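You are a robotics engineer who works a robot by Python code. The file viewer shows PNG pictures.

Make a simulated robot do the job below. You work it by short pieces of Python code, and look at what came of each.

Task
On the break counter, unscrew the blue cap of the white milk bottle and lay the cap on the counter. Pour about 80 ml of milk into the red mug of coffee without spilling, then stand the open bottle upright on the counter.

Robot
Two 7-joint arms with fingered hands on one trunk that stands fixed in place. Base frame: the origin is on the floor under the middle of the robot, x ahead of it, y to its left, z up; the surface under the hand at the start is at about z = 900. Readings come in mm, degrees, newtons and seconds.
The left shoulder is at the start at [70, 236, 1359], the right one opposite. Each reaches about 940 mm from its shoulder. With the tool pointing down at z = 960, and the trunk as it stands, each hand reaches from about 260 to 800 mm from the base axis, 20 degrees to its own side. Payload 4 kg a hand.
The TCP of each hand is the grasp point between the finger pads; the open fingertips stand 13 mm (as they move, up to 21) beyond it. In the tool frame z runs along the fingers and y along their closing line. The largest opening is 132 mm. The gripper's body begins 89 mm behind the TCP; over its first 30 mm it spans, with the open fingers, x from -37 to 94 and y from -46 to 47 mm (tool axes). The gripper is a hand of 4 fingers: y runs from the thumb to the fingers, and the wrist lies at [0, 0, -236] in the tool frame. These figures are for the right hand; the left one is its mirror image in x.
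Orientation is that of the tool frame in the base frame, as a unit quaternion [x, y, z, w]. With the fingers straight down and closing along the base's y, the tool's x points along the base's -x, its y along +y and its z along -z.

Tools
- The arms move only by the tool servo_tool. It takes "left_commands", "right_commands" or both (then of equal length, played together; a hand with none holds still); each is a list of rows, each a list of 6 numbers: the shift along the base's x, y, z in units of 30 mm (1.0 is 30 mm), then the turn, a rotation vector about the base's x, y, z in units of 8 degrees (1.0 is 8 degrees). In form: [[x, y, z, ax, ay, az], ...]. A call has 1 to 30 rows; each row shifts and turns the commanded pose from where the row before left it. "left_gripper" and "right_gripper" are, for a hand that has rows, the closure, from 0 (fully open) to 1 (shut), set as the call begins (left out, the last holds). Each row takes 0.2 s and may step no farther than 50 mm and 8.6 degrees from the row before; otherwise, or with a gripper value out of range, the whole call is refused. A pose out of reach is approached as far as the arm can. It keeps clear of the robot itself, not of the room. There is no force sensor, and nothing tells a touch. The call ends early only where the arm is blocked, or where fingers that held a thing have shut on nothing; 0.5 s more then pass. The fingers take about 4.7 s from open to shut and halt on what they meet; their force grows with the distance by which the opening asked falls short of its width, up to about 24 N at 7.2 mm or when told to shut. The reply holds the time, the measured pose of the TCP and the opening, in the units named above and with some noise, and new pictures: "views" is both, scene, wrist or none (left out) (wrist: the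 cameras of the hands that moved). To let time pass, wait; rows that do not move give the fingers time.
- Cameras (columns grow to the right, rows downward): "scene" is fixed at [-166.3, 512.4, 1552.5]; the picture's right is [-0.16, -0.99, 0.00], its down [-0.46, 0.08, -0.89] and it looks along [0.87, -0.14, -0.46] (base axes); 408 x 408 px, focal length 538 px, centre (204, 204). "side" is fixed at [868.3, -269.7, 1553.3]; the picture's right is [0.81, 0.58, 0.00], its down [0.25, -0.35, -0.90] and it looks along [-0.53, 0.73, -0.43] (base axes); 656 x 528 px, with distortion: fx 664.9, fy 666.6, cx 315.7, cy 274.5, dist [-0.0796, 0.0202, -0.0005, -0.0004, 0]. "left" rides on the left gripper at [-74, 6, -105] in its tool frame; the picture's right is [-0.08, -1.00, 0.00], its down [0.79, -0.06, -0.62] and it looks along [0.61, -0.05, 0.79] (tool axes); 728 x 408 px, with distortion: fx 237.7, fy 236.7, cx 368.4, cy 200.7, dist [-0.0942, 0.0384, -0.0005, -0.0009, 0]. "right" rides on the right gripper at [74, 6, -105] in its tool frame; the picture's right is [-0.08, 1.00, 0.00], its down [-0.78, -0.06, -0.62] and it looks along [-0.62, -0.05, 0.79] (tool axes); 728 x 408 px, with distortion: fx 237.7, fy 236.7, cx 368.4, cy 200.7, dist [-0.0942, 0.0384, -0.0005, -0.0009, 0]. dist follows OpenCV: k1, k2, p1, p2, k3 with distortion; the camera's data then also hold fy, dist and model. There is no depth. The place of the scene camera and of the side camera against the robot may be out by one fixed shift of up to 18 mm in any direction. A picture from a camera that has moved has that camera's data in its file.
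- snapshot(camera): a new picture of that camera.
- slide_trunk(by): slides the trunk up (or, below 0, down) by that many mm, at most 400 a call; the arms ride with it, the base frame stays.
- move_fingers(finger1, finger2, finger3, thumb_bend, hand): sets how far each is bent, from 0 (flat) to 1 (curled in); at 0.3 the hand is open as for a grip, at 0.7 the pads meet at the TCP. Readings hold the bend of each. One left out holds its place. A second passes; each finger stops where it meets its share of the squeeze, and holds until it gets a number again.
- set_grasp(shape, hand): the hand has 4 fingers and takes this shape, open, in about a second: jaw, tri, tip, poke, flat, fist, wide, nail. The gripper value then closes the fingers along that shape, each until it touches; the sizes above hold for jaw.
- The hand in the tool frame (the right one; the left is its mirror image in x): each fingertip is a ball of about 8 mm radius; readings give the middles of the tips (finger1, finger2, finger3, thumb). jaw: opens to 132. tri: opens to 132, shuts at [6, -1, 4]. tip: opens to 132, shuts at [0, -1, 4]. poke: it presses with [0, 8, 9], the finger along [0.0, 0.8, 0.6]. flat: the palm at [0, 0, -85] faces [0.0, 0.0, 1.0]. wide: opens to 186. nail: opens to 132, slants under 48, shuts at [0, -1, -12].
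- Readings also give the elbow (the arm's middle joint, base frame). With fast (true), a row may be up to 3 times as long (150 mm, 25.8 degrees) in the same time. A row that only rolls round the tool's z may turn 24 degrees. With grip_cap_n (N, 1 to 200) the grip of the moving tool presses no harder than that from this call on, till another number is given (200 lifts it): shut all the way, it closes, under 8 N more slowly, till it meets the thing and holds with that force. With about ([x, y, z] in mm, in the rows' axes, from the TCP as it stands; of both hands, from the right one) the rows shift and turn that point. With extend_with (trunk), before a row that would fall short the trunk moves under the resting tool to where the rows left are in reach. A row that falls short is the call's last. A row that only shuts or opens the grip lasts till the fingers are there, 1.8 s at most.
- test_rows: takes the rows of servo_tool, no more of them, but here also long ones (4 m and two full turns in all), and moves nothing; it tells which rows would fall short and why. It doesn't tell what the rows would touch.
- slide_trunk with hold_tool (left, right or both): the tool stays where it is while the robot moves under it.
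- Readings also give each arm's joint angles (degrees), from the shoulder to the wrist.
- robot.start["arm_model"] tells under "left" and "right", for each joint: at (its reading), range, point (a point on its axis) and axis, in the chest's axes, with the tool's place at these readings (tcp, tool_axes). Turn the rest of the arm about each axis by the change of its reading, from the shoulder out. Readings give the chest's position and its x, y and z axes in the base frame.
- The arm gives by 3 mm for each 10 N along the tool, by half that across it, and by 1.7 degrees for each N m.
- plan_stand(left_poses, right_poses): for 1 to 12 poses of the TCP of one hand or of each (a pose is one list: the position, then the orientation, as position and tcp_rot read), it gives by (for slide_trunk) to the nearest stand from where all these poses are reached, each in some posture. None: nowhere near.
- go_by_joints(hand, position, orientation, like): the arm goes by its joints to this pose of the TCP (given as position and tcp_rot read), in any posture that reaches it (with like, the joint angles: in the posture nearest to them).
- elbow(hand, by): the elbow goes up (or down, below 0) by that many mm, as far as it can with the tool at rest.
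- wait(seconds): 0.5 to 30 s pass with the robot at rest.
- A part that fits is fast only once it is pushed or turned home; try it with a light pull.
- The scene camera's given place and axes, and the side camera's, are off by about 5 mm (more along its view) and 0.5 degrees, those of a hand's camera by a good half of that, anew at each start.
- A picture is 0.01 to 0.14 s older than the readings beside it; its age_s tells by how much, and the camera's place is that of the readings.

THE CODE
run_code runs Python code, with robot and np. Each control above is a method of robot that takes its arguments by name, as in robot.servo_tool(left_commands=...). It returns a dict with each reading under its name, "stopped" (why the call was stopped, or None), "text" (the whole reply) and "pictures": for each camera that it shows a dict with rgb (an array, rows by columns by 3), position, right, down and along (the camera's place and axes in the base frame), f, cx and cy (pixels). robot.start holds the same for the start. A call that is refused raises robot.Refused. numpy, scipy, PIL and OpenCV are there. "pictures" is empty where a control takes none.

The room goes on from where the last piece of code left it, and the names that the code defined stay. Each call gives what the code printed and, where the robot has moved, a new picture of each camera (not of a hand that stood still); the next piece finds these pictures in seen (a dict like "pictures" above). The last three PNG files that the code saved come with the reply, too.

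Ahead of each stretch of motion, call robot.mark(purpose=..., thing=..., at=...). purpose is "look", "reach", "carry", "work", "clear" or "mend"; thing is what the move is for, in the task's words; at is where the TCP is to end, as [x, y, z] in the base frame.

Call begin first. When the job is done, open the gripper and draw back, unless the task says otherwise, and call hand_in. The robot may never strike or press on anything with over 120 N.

Request:
begin()

```text
The code runs in /workdir/runs/start0.
time_s: 0.0
left_position: [401.9, 488.6, 1369.2]
left_tcp_rot: [0.0, 1.0, -0.001, -0.001]
left_width: 131.7
left_shape: jaw
left_bend: [0.3, 0.3, 0.3, 0.3]
left_fingertips: [[-23.0, 74.0, 5.2], [0.5, 74.7, 5.0], [22.6, 73.4, 4.7], [0.0, -76.4, 4.1]]
left_joint angles: [145.7, -8.3, 99.6, 96.1, 83.7, 54.6, -86.0]
left_elbow: [268.1, 214.6, 1643.0]
right_position: [409.6, 32.6, 1344.5]
right_tcp_rot: [0.001, 1.0, 0.0, -0.001]
right_width: 131.8
right_shape: jaw
right_bend: [0.3, 0.3, 0.3, 0.3]
right_fingertips: [[22.5, 73.3, 4.8], [0.2, 74.5, 4.5], [-22.9, 74.1, 4.8], [0.0, -74.6, 3.7]]
right_joint angles: [141.0, 6.6, -97.7, 95.5, -83.7, 50.1, 88.2]
right_elbow: [292.8, -247.4, 1628.8]
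trunk travel left (down, up): [-839.0, 101.0]
chest position: [4.2, 2.1, 1359.1]
chest axes: [[1.0, -0.0002, -0.003], [0.0002, 1.0, -0.0011], [0.003, 0.0011, 1.0]]
at 0 s; pictures: scene, right, left, side
```

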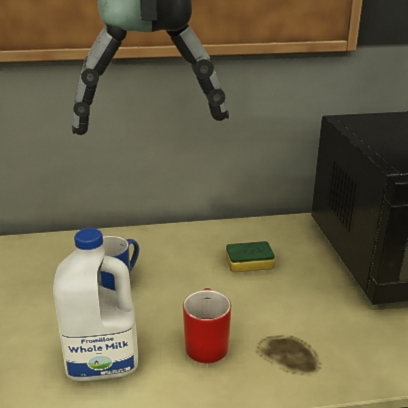

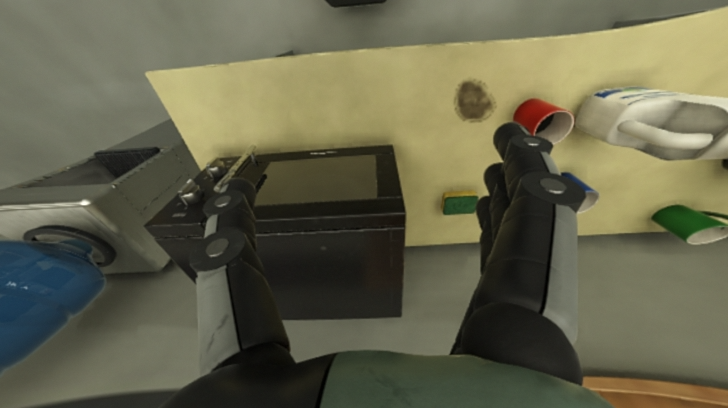

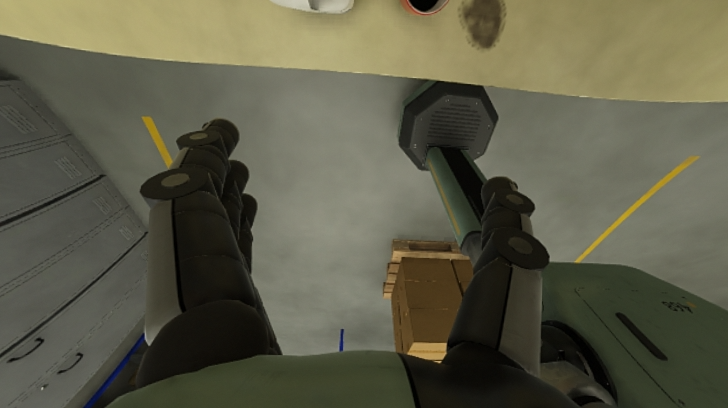

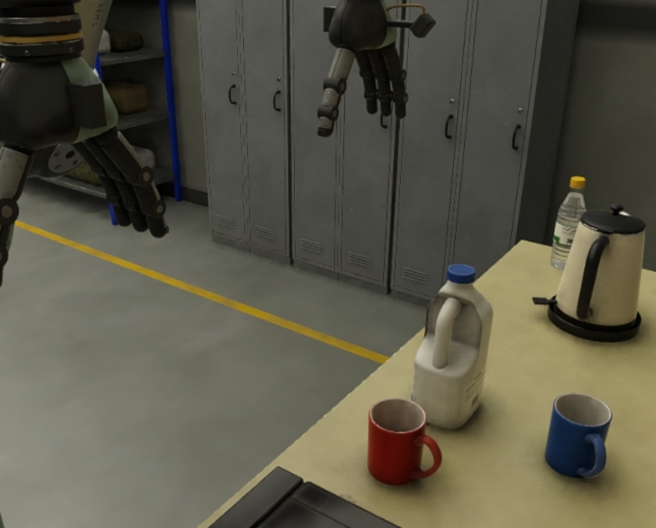

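```python
import cv2, json
from PIL import Image
S=robot.start
print(S.keys())
print(S['arm_model'])
for k,p in S['pictures'].items():
    print(k,{a:b for a,b in p.items() if a!='rgb'})
def crop(p,box,scale,name):
    im=Image.fromarray(p['rgb'] if isinstance(p,dict) else p).crop(box)
    im=im.resize((im.width*scale,im.height*scale),Image.BICUBIC); im.save(name)
crop(S['pictures']['scene'],(30,210,270,400),5,'a.png')
crop(S['pictures']['side'],(340,245,540,500),5,'b.png')
crop(S['pictures']['right'],(480,50,728,260),5,'c.png')
```

```text
dict_keys(['stopped', 'text', 'time_s', 'left_position', 'left_tcp_rot', 'left_width', 'left_shape', 'left_bend', 'left_fingertips', 'left_joint angles', 'left_elbow', 'right_position', 'right_tcp_rot', 'right_width', 'right_shape', 'right_bend', 'right_fingertips', 'right_joint angles', 'right_elbow', 'trunk travel left (down, up)', 'chest position', 'chest axes', 'pictures', 'arm_model'])
{'left': {'at': [145.73, -8.27, 99.62, 96.05, 83.69, 54.55, -86.05], 'range': [[-66.0, 170.0], [-23.0, 147.0], [-147.0, 147.0], [2.0, 144.0], [-84.0, 84.0], [-115.0, 115.0], [-172.0, 172.0]], 'point': [[66.0, 160.7, 0.7], [66.0, 234.0, 0.7], [123.8, 218.9, 86.1], [265.5, 214.3, 286.1], [327.9, 489.1, 294.5], [391.9, 484.8, 249.3], [392.2, 484.8, 194.3]], 'axis': [[0.0, -1.0, -0.0011], [-0.8281, -0.0006, 0.5606], [-0.5548, 0.1448, -0.8193], [-0.8029, 0.1648, 0.5729], [-0.5747, 0.0412, -0.8173], [0.069, 0.9976, 0.0017], [-0.0047, -0.0014, 1.0]], 'slides': [False, False, False, False, False, False, False], 'tcp': [393.0, 485.1, 12.9], 'tool_axes': [[-1.0, 0.0001, -0.0047], [0.0001, 1.0, 0.0014], [0.0047, 0.0014, -1.0]]}, 'right': {'at': [140.99, 6.6, -97.75, 95.47, -83.68, 50.13, 88.24], 'range': [[-66.0, 170.0], [-23.0, 147.0], [-147.0, 147.0], [2.0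, 144.0], [-84.0, 84.0], [-115.0, 115.0], [-172.0, 172.0]], 'point': [[66.0, -163.8, 0.3], [66.0, -237.0, 0.2], [130.9, -249.1, 80.8], [287.9, -246.4, 269.1], [340.4, 30.6, 274.1], [400.9, 28.8, 224.1], [401.2, 28.8, 169.1]], 'axis': [[0.0, -1.0, -0.0011], [0.7789, 0.0007, -0.6271], [0.623, -0.1158, 0.7736], [-0.7621, 0.1332, 0.6336], [0.637, -0.0214, 0.7706], [0.0315, 0.9995, 0.0017], [0.0049, 0.0015, -1.0]], 'slides': [False, False, False, False, False, False, False], 'tcp': [402.1, 29.1, -12.3], 'tool_axes': [[-1.0, 0.0008, -0.0049], [0.0008, 1.0, 0.0015], [0.0049, 0.0015, -1.0]]}}
scene {'position': array([-166.3,  512.4, 1552.5]), 'right': array([-0.1627, -0.9867,  0.    ]), 'down': array([-0.4585,  0.0756, -0.8855]), 'along': array([ 0.8737, -0.1441, -0.4647]), 'f': 538.3, 'cx': 204.0, 'cy': 204.0, 'age_s': 0.042}
right {'position': array([ 336.2,   38.5, 1450.2]), 'right': array([7.830e-02, 9.969e-01, 1.000e-04]), 'down': array([ 0.7853, -0.0618,  0.616 ]), 'along': array([ 0.6142, -0.0482, -0.7877]), 'f': 237.7, 'cx': 368.4, 'cy': 200.7, 'fy': 236.7, 'dist': array([-0.0942,  0.0384, -0.0005, -0.0009,  0.    ]), 'model': 'radial', 'age_s': 0.017}
left {'position': array([ 475.4,  494.8, 1474.3]), 'right': array([ 7.820e-02, -9.969e-01,  9.000e-04]), 'down': array([-0.7835, -0.061 ,  0.6184]), 'along': array([-0.6164, -0.0491, -0.7859]), 'f': 237.7, 'cx': 368.4, 'cy': 200.7, 'fy': 236.7, 'dist': array([-0.0942,  0.0384, -0.0005, -0.0009,  0.    ]), 'model': 'radial', 'age_s': 0.021}
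side {'position': array([ 868.3, -269.7, 1553.3]), 'right': array([0.8125, 0.5829, 0.    ]), 'down': array([ 0.2494, -0.3476, -0.9039]), 'along': array([-0.5269,  0.7344, -0.4278]), 'f': 664.9, 'cx': 315.7, 'cy': 274.5, 'fy': 666.6, 'dist': array([-0.0796,  0.0202, -0.0005, -0.0004,  0.    ]), 'model': 'radial', 'age_s': 0.056}
at 0 s; pictures: a.png, b.png, c.png
```

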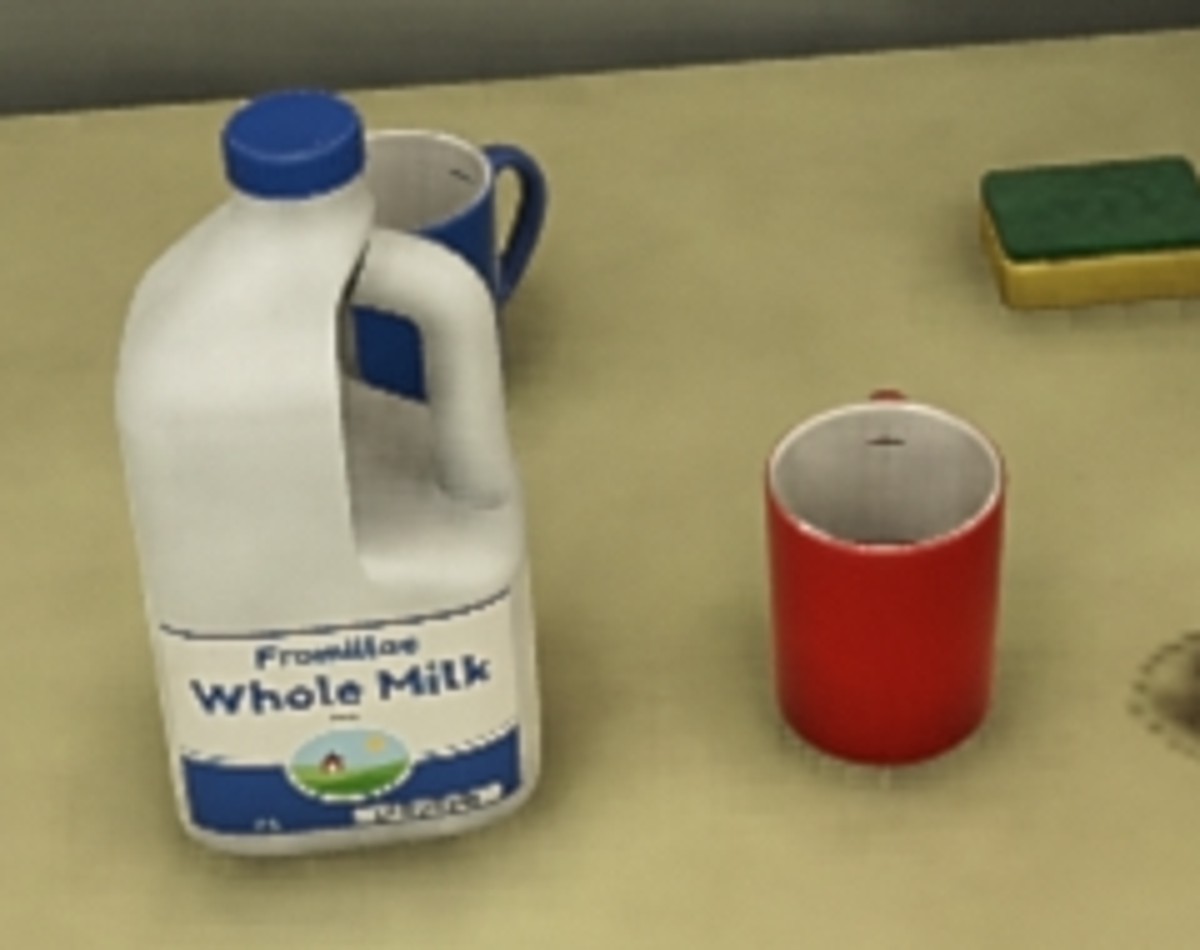

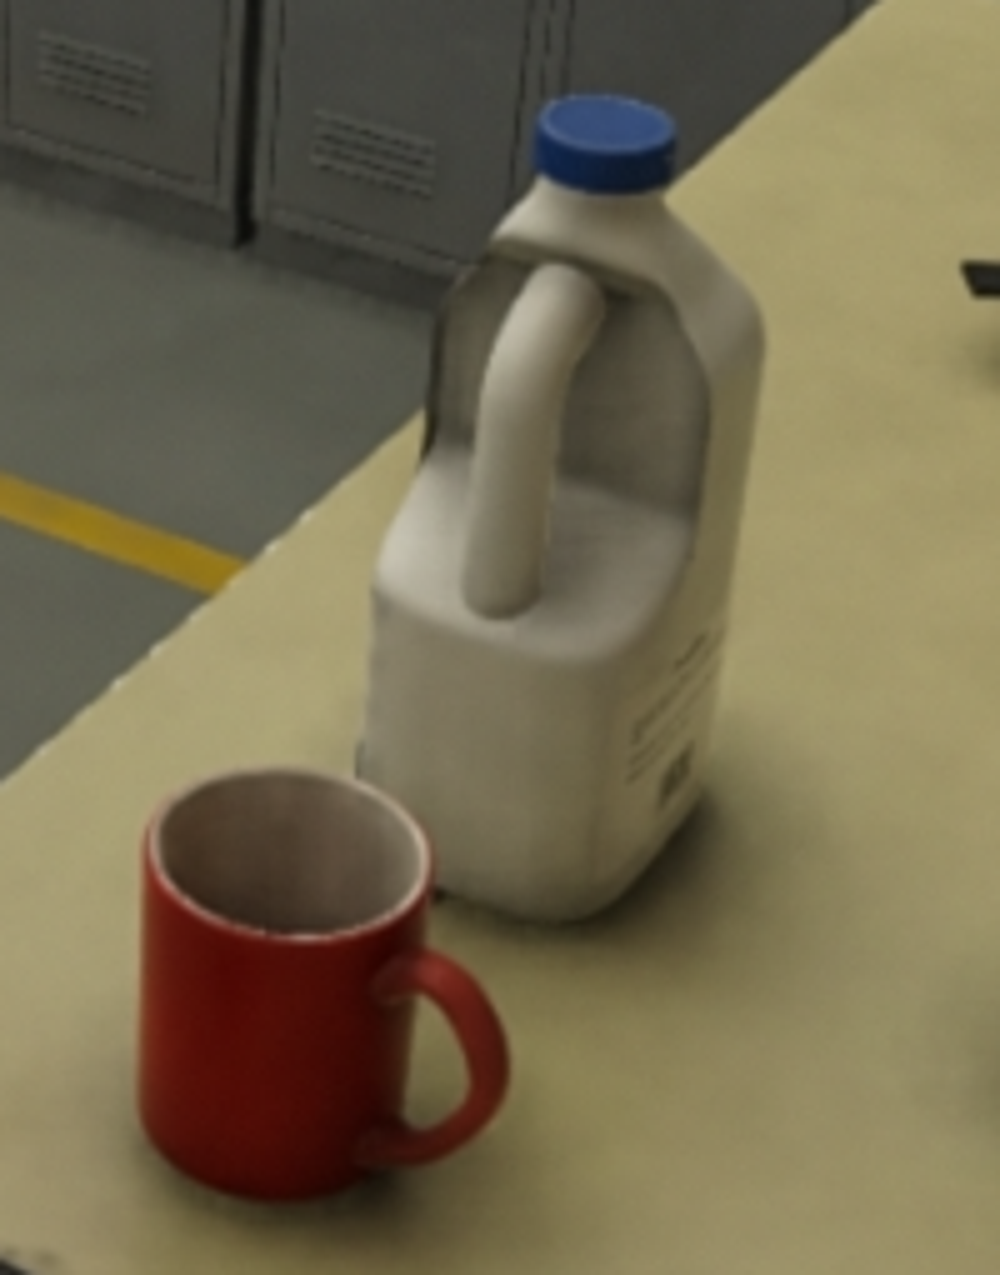

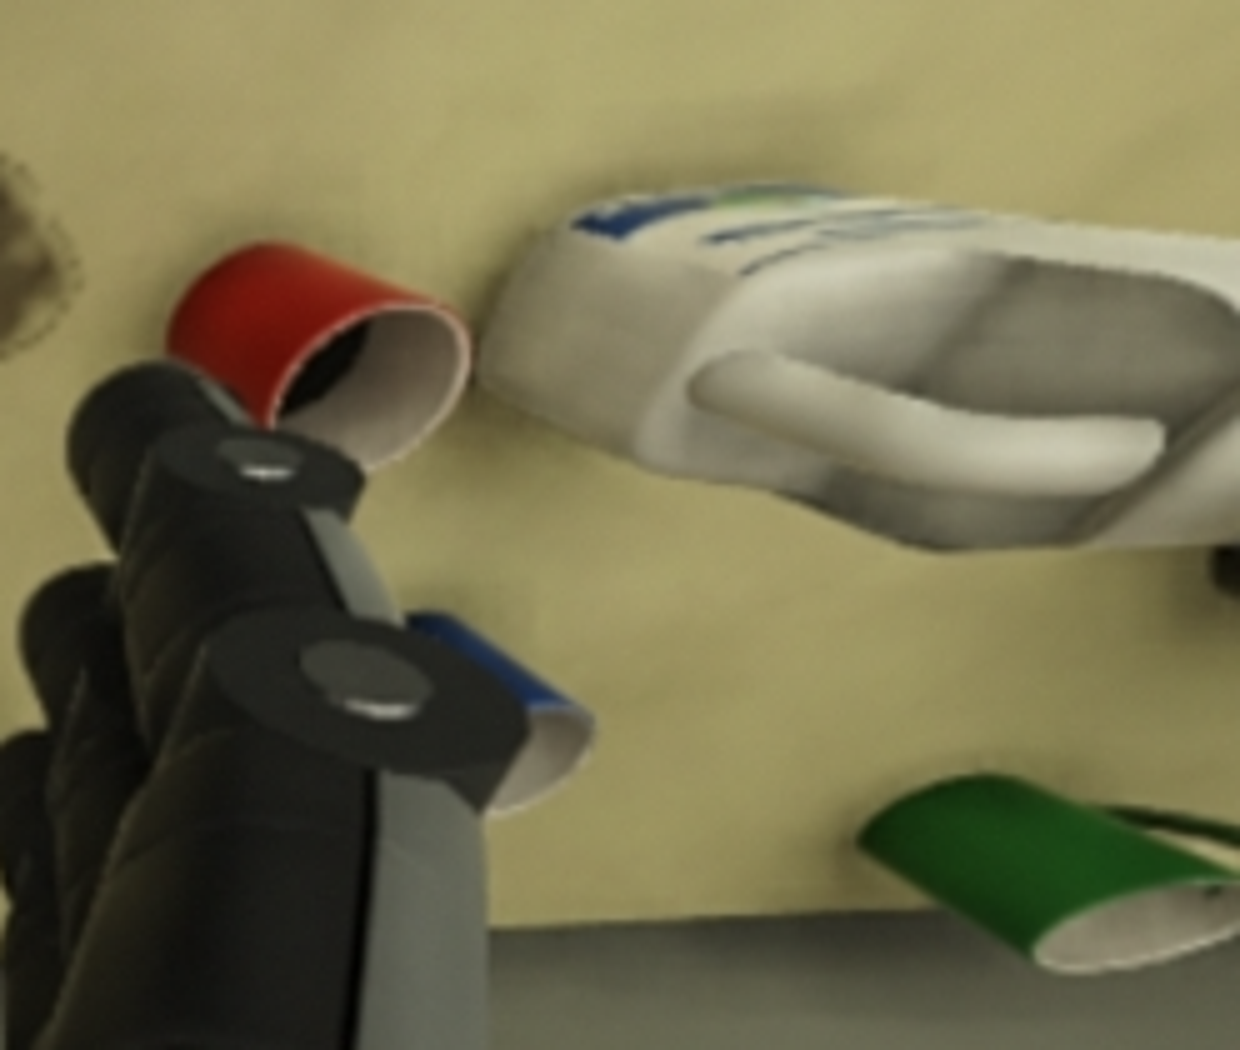

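```python
from scipy.spatial.transform import Rotation as Rot
from scipy.optimize import least_squares
def K(p): return np.array([[p['f'],0,p['cx']],[0,p.get('fy',p['f']),p['cy']],[0,0,1.]])
def D(p): return np.array(p.get('dist',np.zeros(5)),float)
def RM(p): return np.array([p['right'],p['down'],p['along']],float)
def ray(p,uv):
    q=cv2.undistortPointsIter(np.array(uv,float).reshape(-1,1,2),K(p),D(p),None,None,(3,100,1e-9)).reshape(2)
    d=RM(p).T@np.array([q[0],q[1],1]); return np.array(p['position'],float),d/np.linalg.norm(d)
def proj(p,X):
    X=np.array(X,float).reshape(-1,3); c=(X-p['position'])@RM(p).T
    uv,_=cv2.projectPoints(c,np.zeros(3),np.zeros(3),K(p),D(p)); return uv.reshape(-1,2)
def onz(p,uv,z):
    o,d=ray(p,uv); return o+d*(z-o[2])/d[2]
def tri(obs):
    A=np.zeros((3,3));b=np.zeros(3)
    for p,uv in obs:
        o,d=ray(p,uv);M=np.eye(3)-np.outer(d,d);A+=M;b+=M@o
    X=np.linalg.solve(A,b)
    return X,[np.round(np.linalg.norm(np.cross(X-ray(p,uv)[0],ray(p,uv)[1])),1) for p,uv in obs]
np.set_printoptions(suppress=True,precision=2,linewidth=160)
P=S['pictures'];sc,sd,rc,lc=P['scene'],P['side'],P['right'],P['left']
A=lambda x,y:(30+x/5-.5,210+y/5-.5)
B=lambda x,y:(340+x/5-.5,245+y/5-.5)
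C=lambda x,y:(480+x/5-.5,50+y/5-.5)
print('cap top',tri([(sc,A(293,125)),(sd,B(607,122))]))
print('mug rim',tri([(sc,A(886,474)),(sd,B(289,853))]))
print('mug rim',tri([(sc,A(886,474)),(sd,B(289,853)),(rc,C(370,390))]))
print('mug bottom front', onz(sc,A(884,765),900), onz(sd,B(275,1200),900))
print('bottle bottom', onz(sc,A(195,845),900), onz(sc,A(530,810),900), onz(sd,B(560,922),900), onz(sd,B(700,805),900))
print('edge', onz(sd,(200,527),900),onz(sd,(522,240),900),onz(sc,(408,392),900),onz(sc,(290,407),900))
print('blue mug', tri([(sc,A(415,182)),(sd,(582,411))]))
r=robot.snapshot(camera='scene'); print(r.keys()); print(r['text'])
crop(P['left'],(250,0,520,100),5,'c.png')
```

```text
cap top (array([ 528.52,  569.22, 1146.55]), [np.float64(0.7), np.float64(0.7)])
mug rim (array([531.09, 392.36, 994.23]), [np.float64(0.7), np.float64(0.7)])
mug rim (array([529.53, 395.09, 996.31]), [np.float64(1.9), np.float64(4.0), np.float64(5.3)])
mug bottom front [497.51 399.02 900.  ] [548.33 363.79 900.  ]
bottle bottom [498.59 624.18 900.  ] [496.34 516.79 900.  ] [560.14 521.01 900.  ] [571.64 602.49 900.  ]
edge [384.15 150.1  900.  ] [ 377.94 1334.62  900.  ] [383.31  97.92 900.  ] [385.03 289.17 900.  ]
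blue mug (array([737.76, 543.49, 995.71]), [np.float64(0.5), np.float64(0.5)])
dict_keys(['stopped', 'text', 'taken', 'pictures'])
taken
at 0 s; pictures: c.png
```

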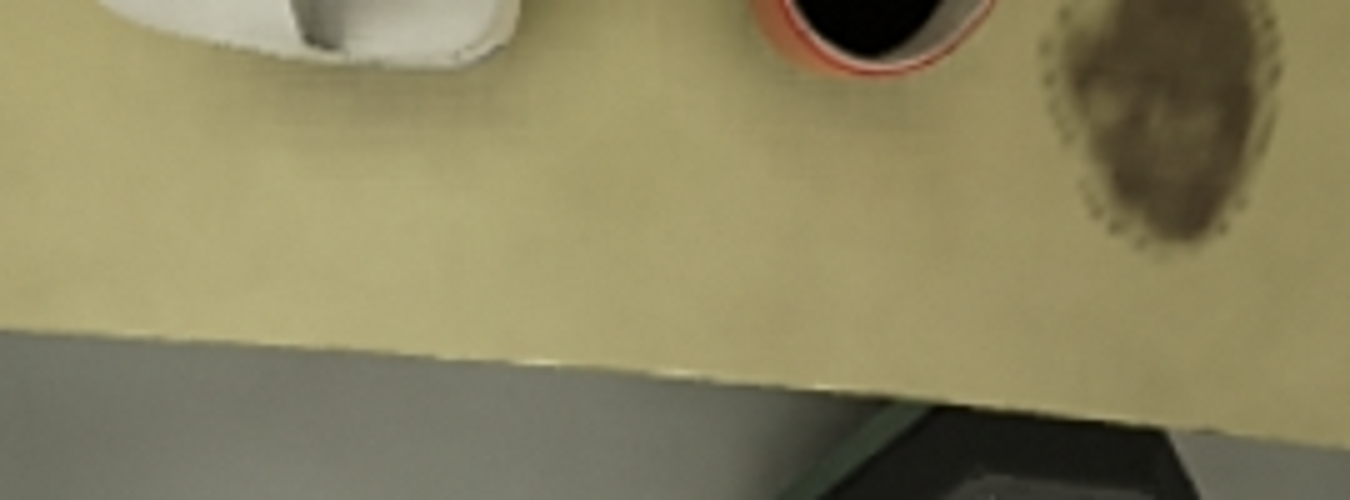

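```python
def snap(cam,n=6):
    ps=[robot.snapshot(camera=cam)['pictures'][cam] for _ in range(n)]
    p=dict(ps[-1]); p['rgb']=np.mean([q['rgb'].astype(float) for q in ps],0).round().astype(np.uint8)
    for k in ('position','right','down','along'): p[k]=np.mean([q[k] for q in ps],0)
    return p
P0={c:snap(c) for c in ('scene','side','left','right')}
def tips(r,h):
    R=Rot.from_quat(r[h+'_tcp_rot']); return np.array(r[h+'_position'])+R.apply(np.array(r[h+'_fingertips']))
def view(p,box,scale,name=None,pts=None,lines=None,gamma=1.0,balls=None,grid=0):
    rgb=(255*(p['rgb']/255.)**gamma).astype(np.uint8)
    im=Image.fromarray(rgb).crop(box); im=np.array(im.resize((int(im.width*scale),int(im.height*scale)),Image.BICUBIC))
    f=lambda uv:(np.array(uv)+.5-box[:2])*scale
    if pts is not None:
        for uv in proj(p,pts): cv2.circle(im,tuple(int(v) for v in f(uv)),3,(255,0,255),-1)
    if balls is not None:
        for X in balls:
            uv=proj(p,X)[0]; d=(X-p['position'])@p['along']; cv2.circle(im,tuple(int(v) for v in f(uv)),int(8*p['f']/d*scale),(0,255,0),1)
    for L in lines or []:
        cv2.polylines(im,[np.round(f(proj(p,L))).astype(np.int32)],False,(0,255,255),1,cv2.LINE_AA)
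    if name: Image.fromarray(im).save(name)
    return im
TL,TR=tips(S,'left'),tips(S,'right')
view(P0['scene'],(50,40,250,160),6,'a.png',balls=TL,gamma=.6)
view(P0['side'],(290,40,440,160),8,'b.png',balls=TL,gamma=.6)
view(P0['side'],(0,150,190,320),6,'c.png',balls=TR,gamma=.6);
```

```text
at 0 s; pictures: a.png, b.png, c.png
```

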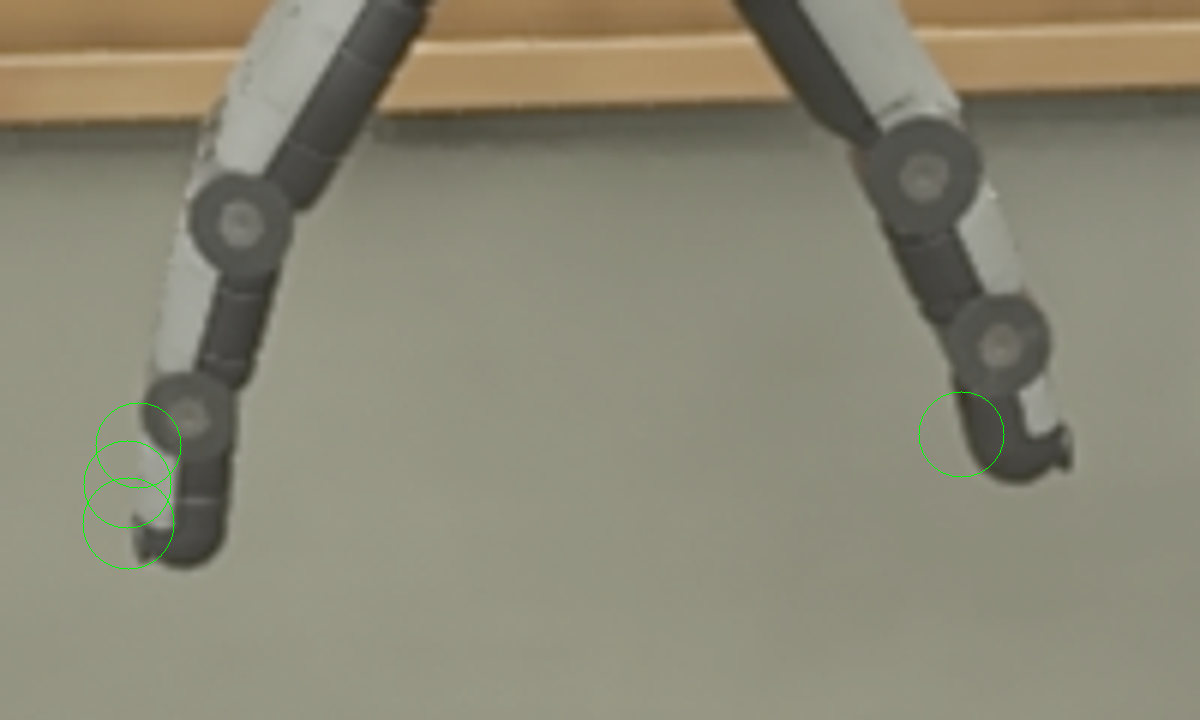

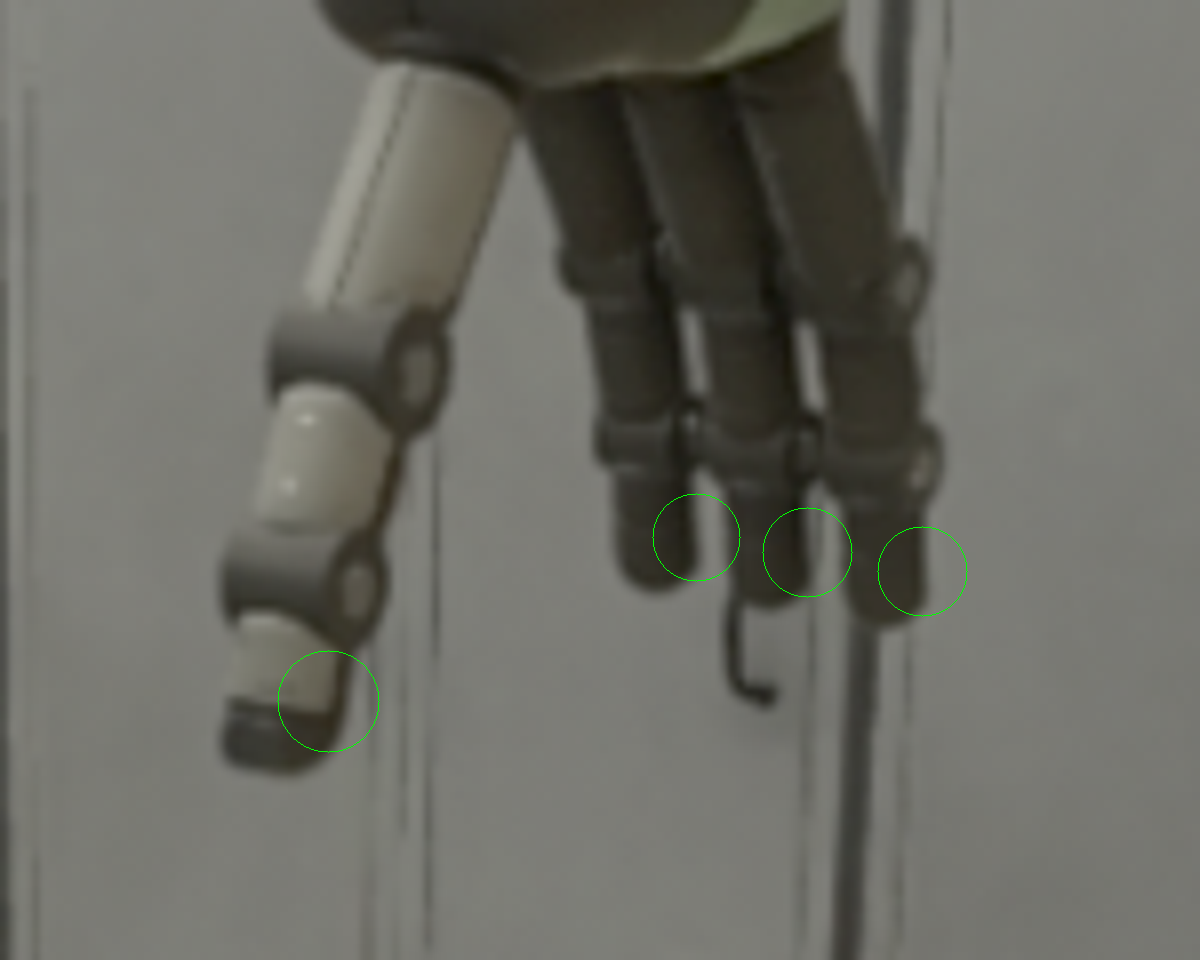

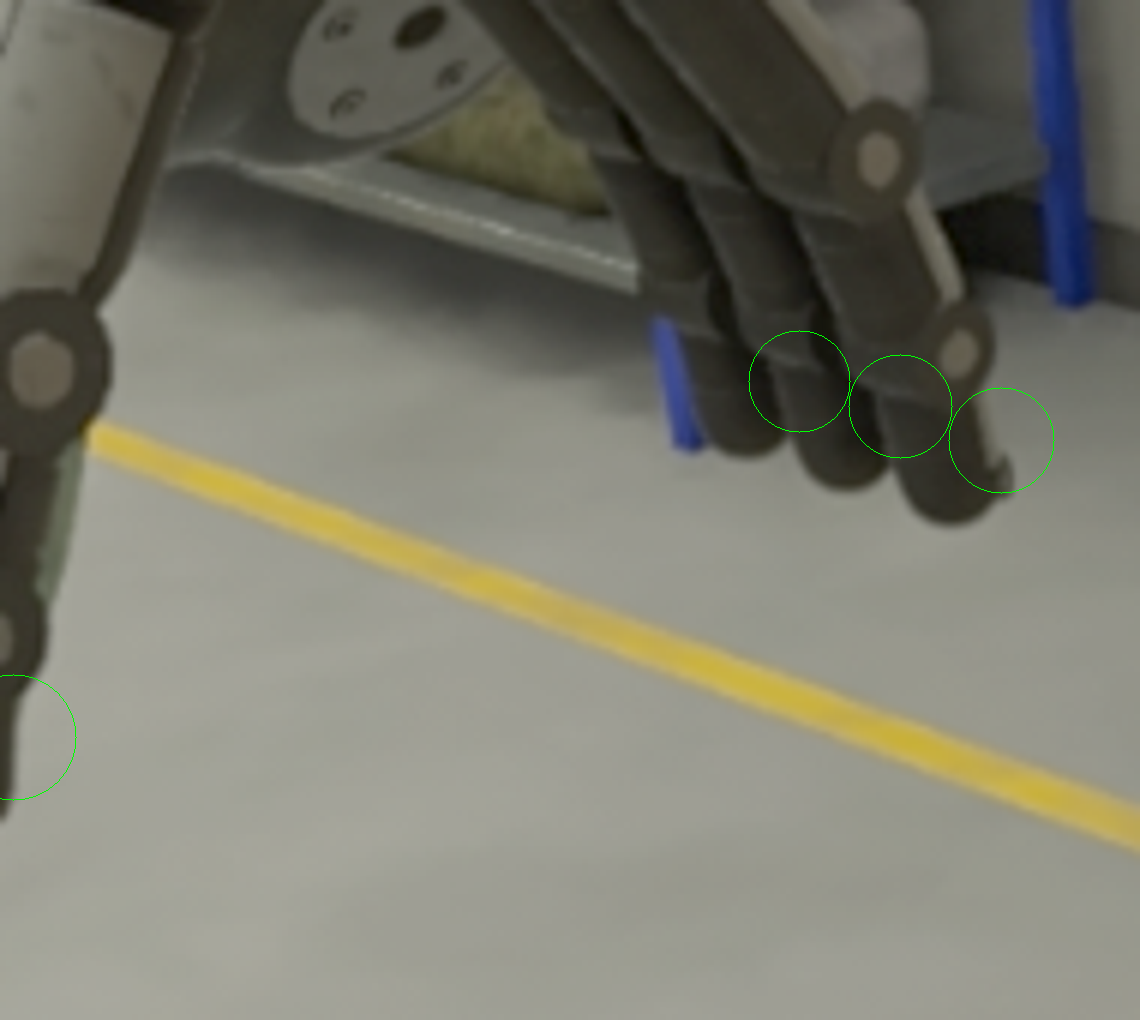

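```python
def px(box,s,x,y): return np.array([box[0]+x/s-.5,box[1]+y/s-.5])
known=[('scene',TL[2],px((50,40),6,183,528)),('scene',TL[3],px((50,40),6,1015,440)),
('side',TL[2],px((290,40),8,656,548)),('side',TL[1],px((290,40),8,769,566)),('side',TL[0],px((290,40),8,886,584)),('side',TL[3],px((290,40),8,287,724)),
('side',TR[0],px((0,150),6,746,408)),('side',TR[1],px((0,150),6,846,440)),('side',TR[2],px((0,150),6,950,473))]
ties=[[('scene',A(293,125)),('side',B(607,122))],[('scene',A(886,474)),('side',B(289,853))],[('scene',A(415,182)),('side',(582,411))]]
def adj(p,dp,dr):
    q=dict(p);R=Rot.from_rotvec(np.radians(dr));q['position']=p['position']+dp
    for k in('right','down','along'):q[k]=R.apply(p[k])
    return q
def cams(x): return {'scene':adj(P0['scene'],x[0:3]+x[3:6],x[6:9]),'side':adj(P0['side'],x[0:3]+x[9:12],x[12:15])}
def res(x):
    c=cams(x);r=[x[0:3]/9,x[3:6]/3,x[6:9]/.3,x[9:12]/3,x[12:15]/.3]
    for k,X,uv in known:r.append((proj(c[k],X)[0]-uv)/.7)
    for t in ties:
        X,_=tri([(c[k],uv) for k,uv in t])
        for k,uv in t:r.append((proj(c[k],X)[0]-uv)/.5)
    return np.concatenate(r)
sol=least_squares(res,np.zeros(15));XC=sol.x;print(XC,sol.fun)
def fix(p,k):
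    if k not in('scene','side'): return p
    q=dict(cams(XC)[k]);q['rgb']=p['rgb'];return q
sc,sd=fix(P0['scene'],'scene'),fix(P0['side'],'side')
for t in ties: print(tri([(cams(XC)[k],uv) for k,uv in t]))
print('mug bottom front', onz(sc,A(884,765),900), onz(sd,B(275,1200),900))
print('edge', onz(sd,(200,527),900),onz(sd,(522,240),900),onz(sc,(408,392),900),onz(sc,(290,407),900))
def circ(c,r,n=60):
    t=np.linspace(0,2*np.pi,n);return np.array(c)+np.c_[r*np.cos(t),r*np.sin(t),0*t]
cap=tri([(cams(XC)[k],uv) for k,uv in ties[0]])[0];mug=tri([(cams(XC)[k],uv) for k,uv in ties[1]])[0]
L=[circ(cap,20.5),circ(cap-[0,0,14],20.5),circ(mug,40),circ([*mug[:2],900],38)]
view(sc,(30,210,270,400),5,'a.png',lines=L);view(sd,(340,245,540,500),5,'b.png',lines=L)
i1=view(P0['right'],(480,50,728,180),5,lines=L);i2=view(P0['left'],(260,0,508,60),5,lines=L)
Image.fromarray(np.vstack([i1,i2])).save('c.png')
```

```text
[-0.78  8.87  1.3   0.5   0.03 -0.28 -0.09 -0.03  0.08 -0.59  0.95  0.43 -0.08  0.04 -0.19] [-0.09  0.99  0.14  0.17  0.01 -0.09 -0.29 -0.1   0.27 -0.2   0.32  0.14 -0.27  0.12 -0.64  0.45 -0.14 -0.79 -0.11  0.4   0.56  0.13  0.15 -0.16  0.23 -0.66
 -0.53 -0.12  0.81  0.31 -0.67 -0.19 -0.21  0.34  0.41  0.28 -0.38  0.35  0.28  0.38 -0.26 -0.27 -0.38 -0.53  0.54]
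(array([ 529.83,  578.79, 1147.33]), [np.float64(0.4), np.float64(0.4)])
(array([531.8 , 401.57, 995.67]), [np.float64(0.3), np.float64(0.3)])
(array([738.82, 552.86, 996.46]), [np.float64(0.5), np.float64(0.5)])
mug bottom front [499.31 407.61 900.  ] [548.19 374.73 900.  ]
edge [382.74 161.53 900.  ] [ 381.76 1344.46  900.  ] [385.61 105.39 900.  ] [386.81 297.31 900.  ]
at 0 s; pictures: a.png, b.png, c.png
```

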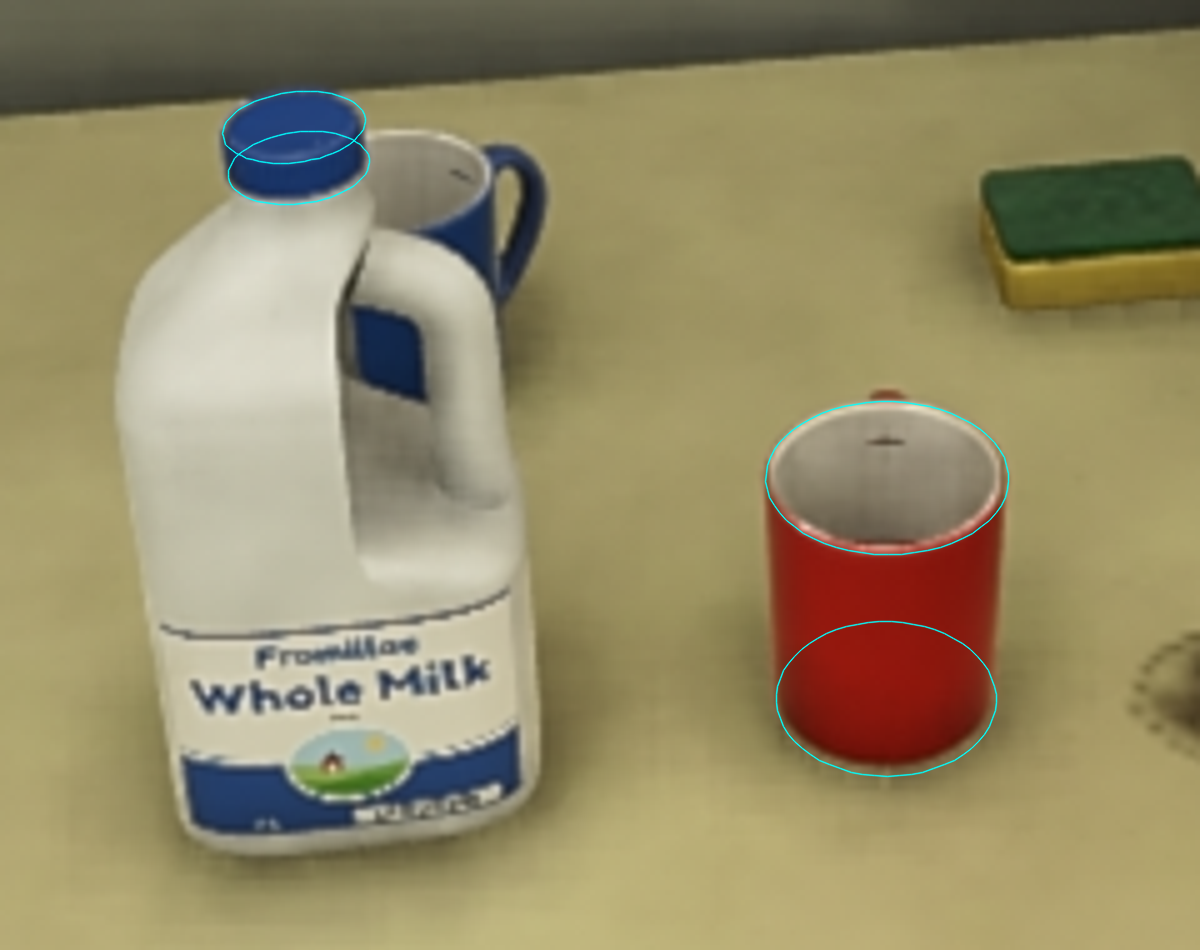

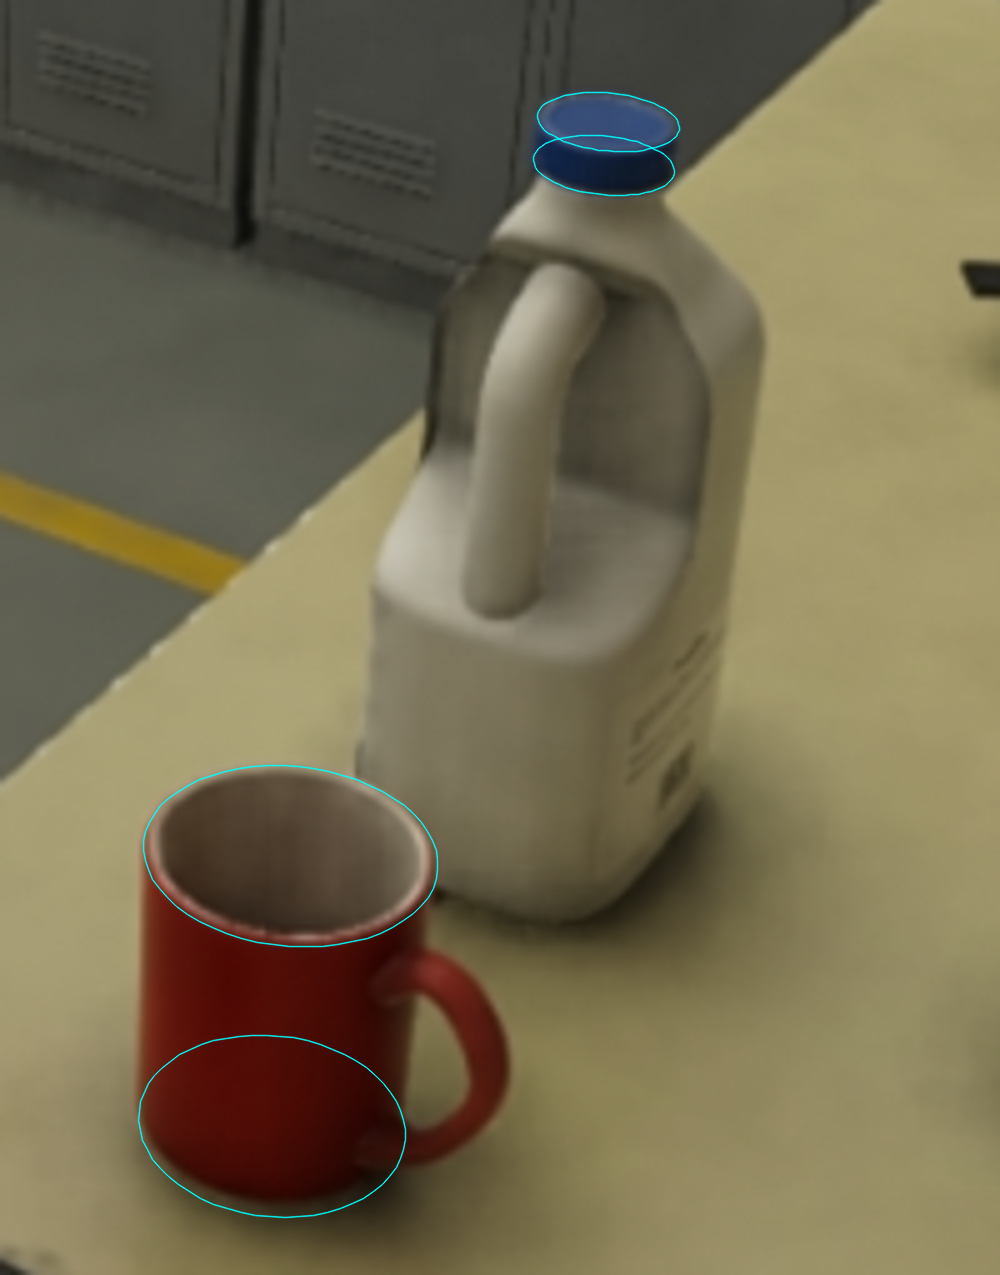

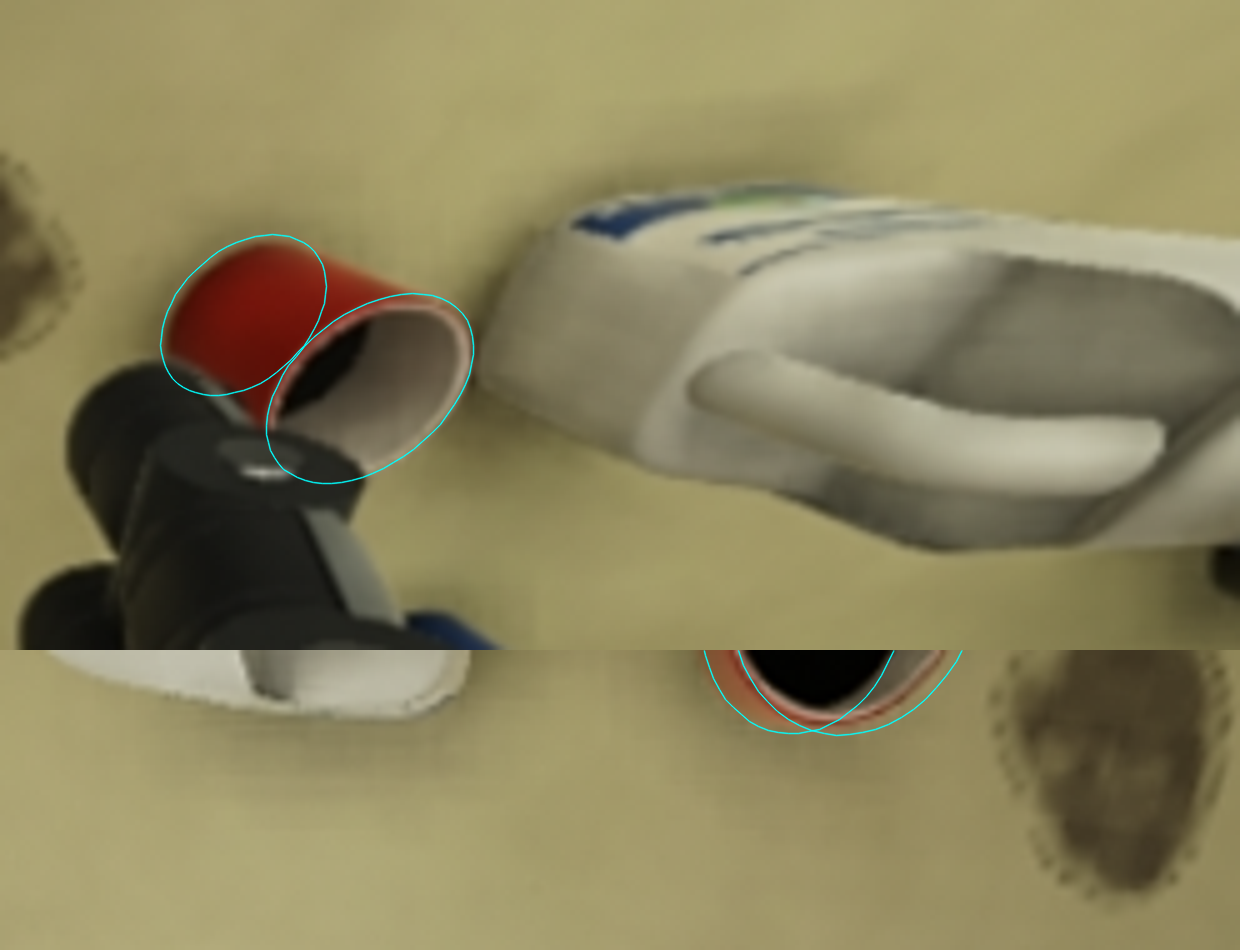

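```python
def onplane(p,uv,ax,v):
    o,d=ray(p,uv); return o+d*(v-o[ax])/d[ax]
lp=np.array(S['left_position'])
for n,(x,y),X in [('pip',(240,222),369),('dip',(189,416),370),('tip',(183,528),379),('tmcp',(922,175),391),('tip_j',(1000,343),392),('ttip',(1015,440),402),('f prox in',(430,5),379),('f prox out',(275,0),379),('t prox in',(735,0),402),('t prox out',(900,0),402)]:
    q=onplane(sc,px((50,40),6,x,y),0,X)-lp; print(n,q[1].round(1),(-q[2]).round(1))
def rrect(c,hx,hy,r,z,yaw=0,n=10):
    pts=[]
    for i,(sx,sy) in enumerate([(1,1),(-1,1),(-1,-1),(1,-1)]):
        t=np.linspace(0,np.pi/2,n)+i*np.pi/2
        pts.append(np.c_[sx*(hx-r)+r*np.cos(t),sy*(hy-r)+r*np.sin(t),0*t])
    p=np.vstack(pts+[pts[0][:1]]);return Rot.from_euler('z',yaw,degrees=True).apply(p)+[c[0],c[1],z]
L=[rrect(cap,43,56,18,z) for z in (905,950,1005,1075)]
view(sc,(40,220,150,390),7,'a.png',lines=L);view(sd,(400,255,505,440),7,'b.png',lines=L)
i1=view(P0['right'],(560,70,728,180),7,lines=L);i2=view(P0['left'],(240,0,408,40),7,lines=L)
Image.fromarray(np.vstack([i1,i2])).save('c.png')
```

```text
pip 58.5 -50.3
dip 70.0 -17.9
tip 73.7 4.8
tmcp -57.7 -48.4
tip_j -72.1 -17.4
ttip -77.1 4.1
f prox in 25.3 -81.9
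f prox out 50.0 -83.4
t prox in -26.9 -76.9
t prox out -55.6 -76.1
at 0 s; pictures: a.png, b.png, c.png
```

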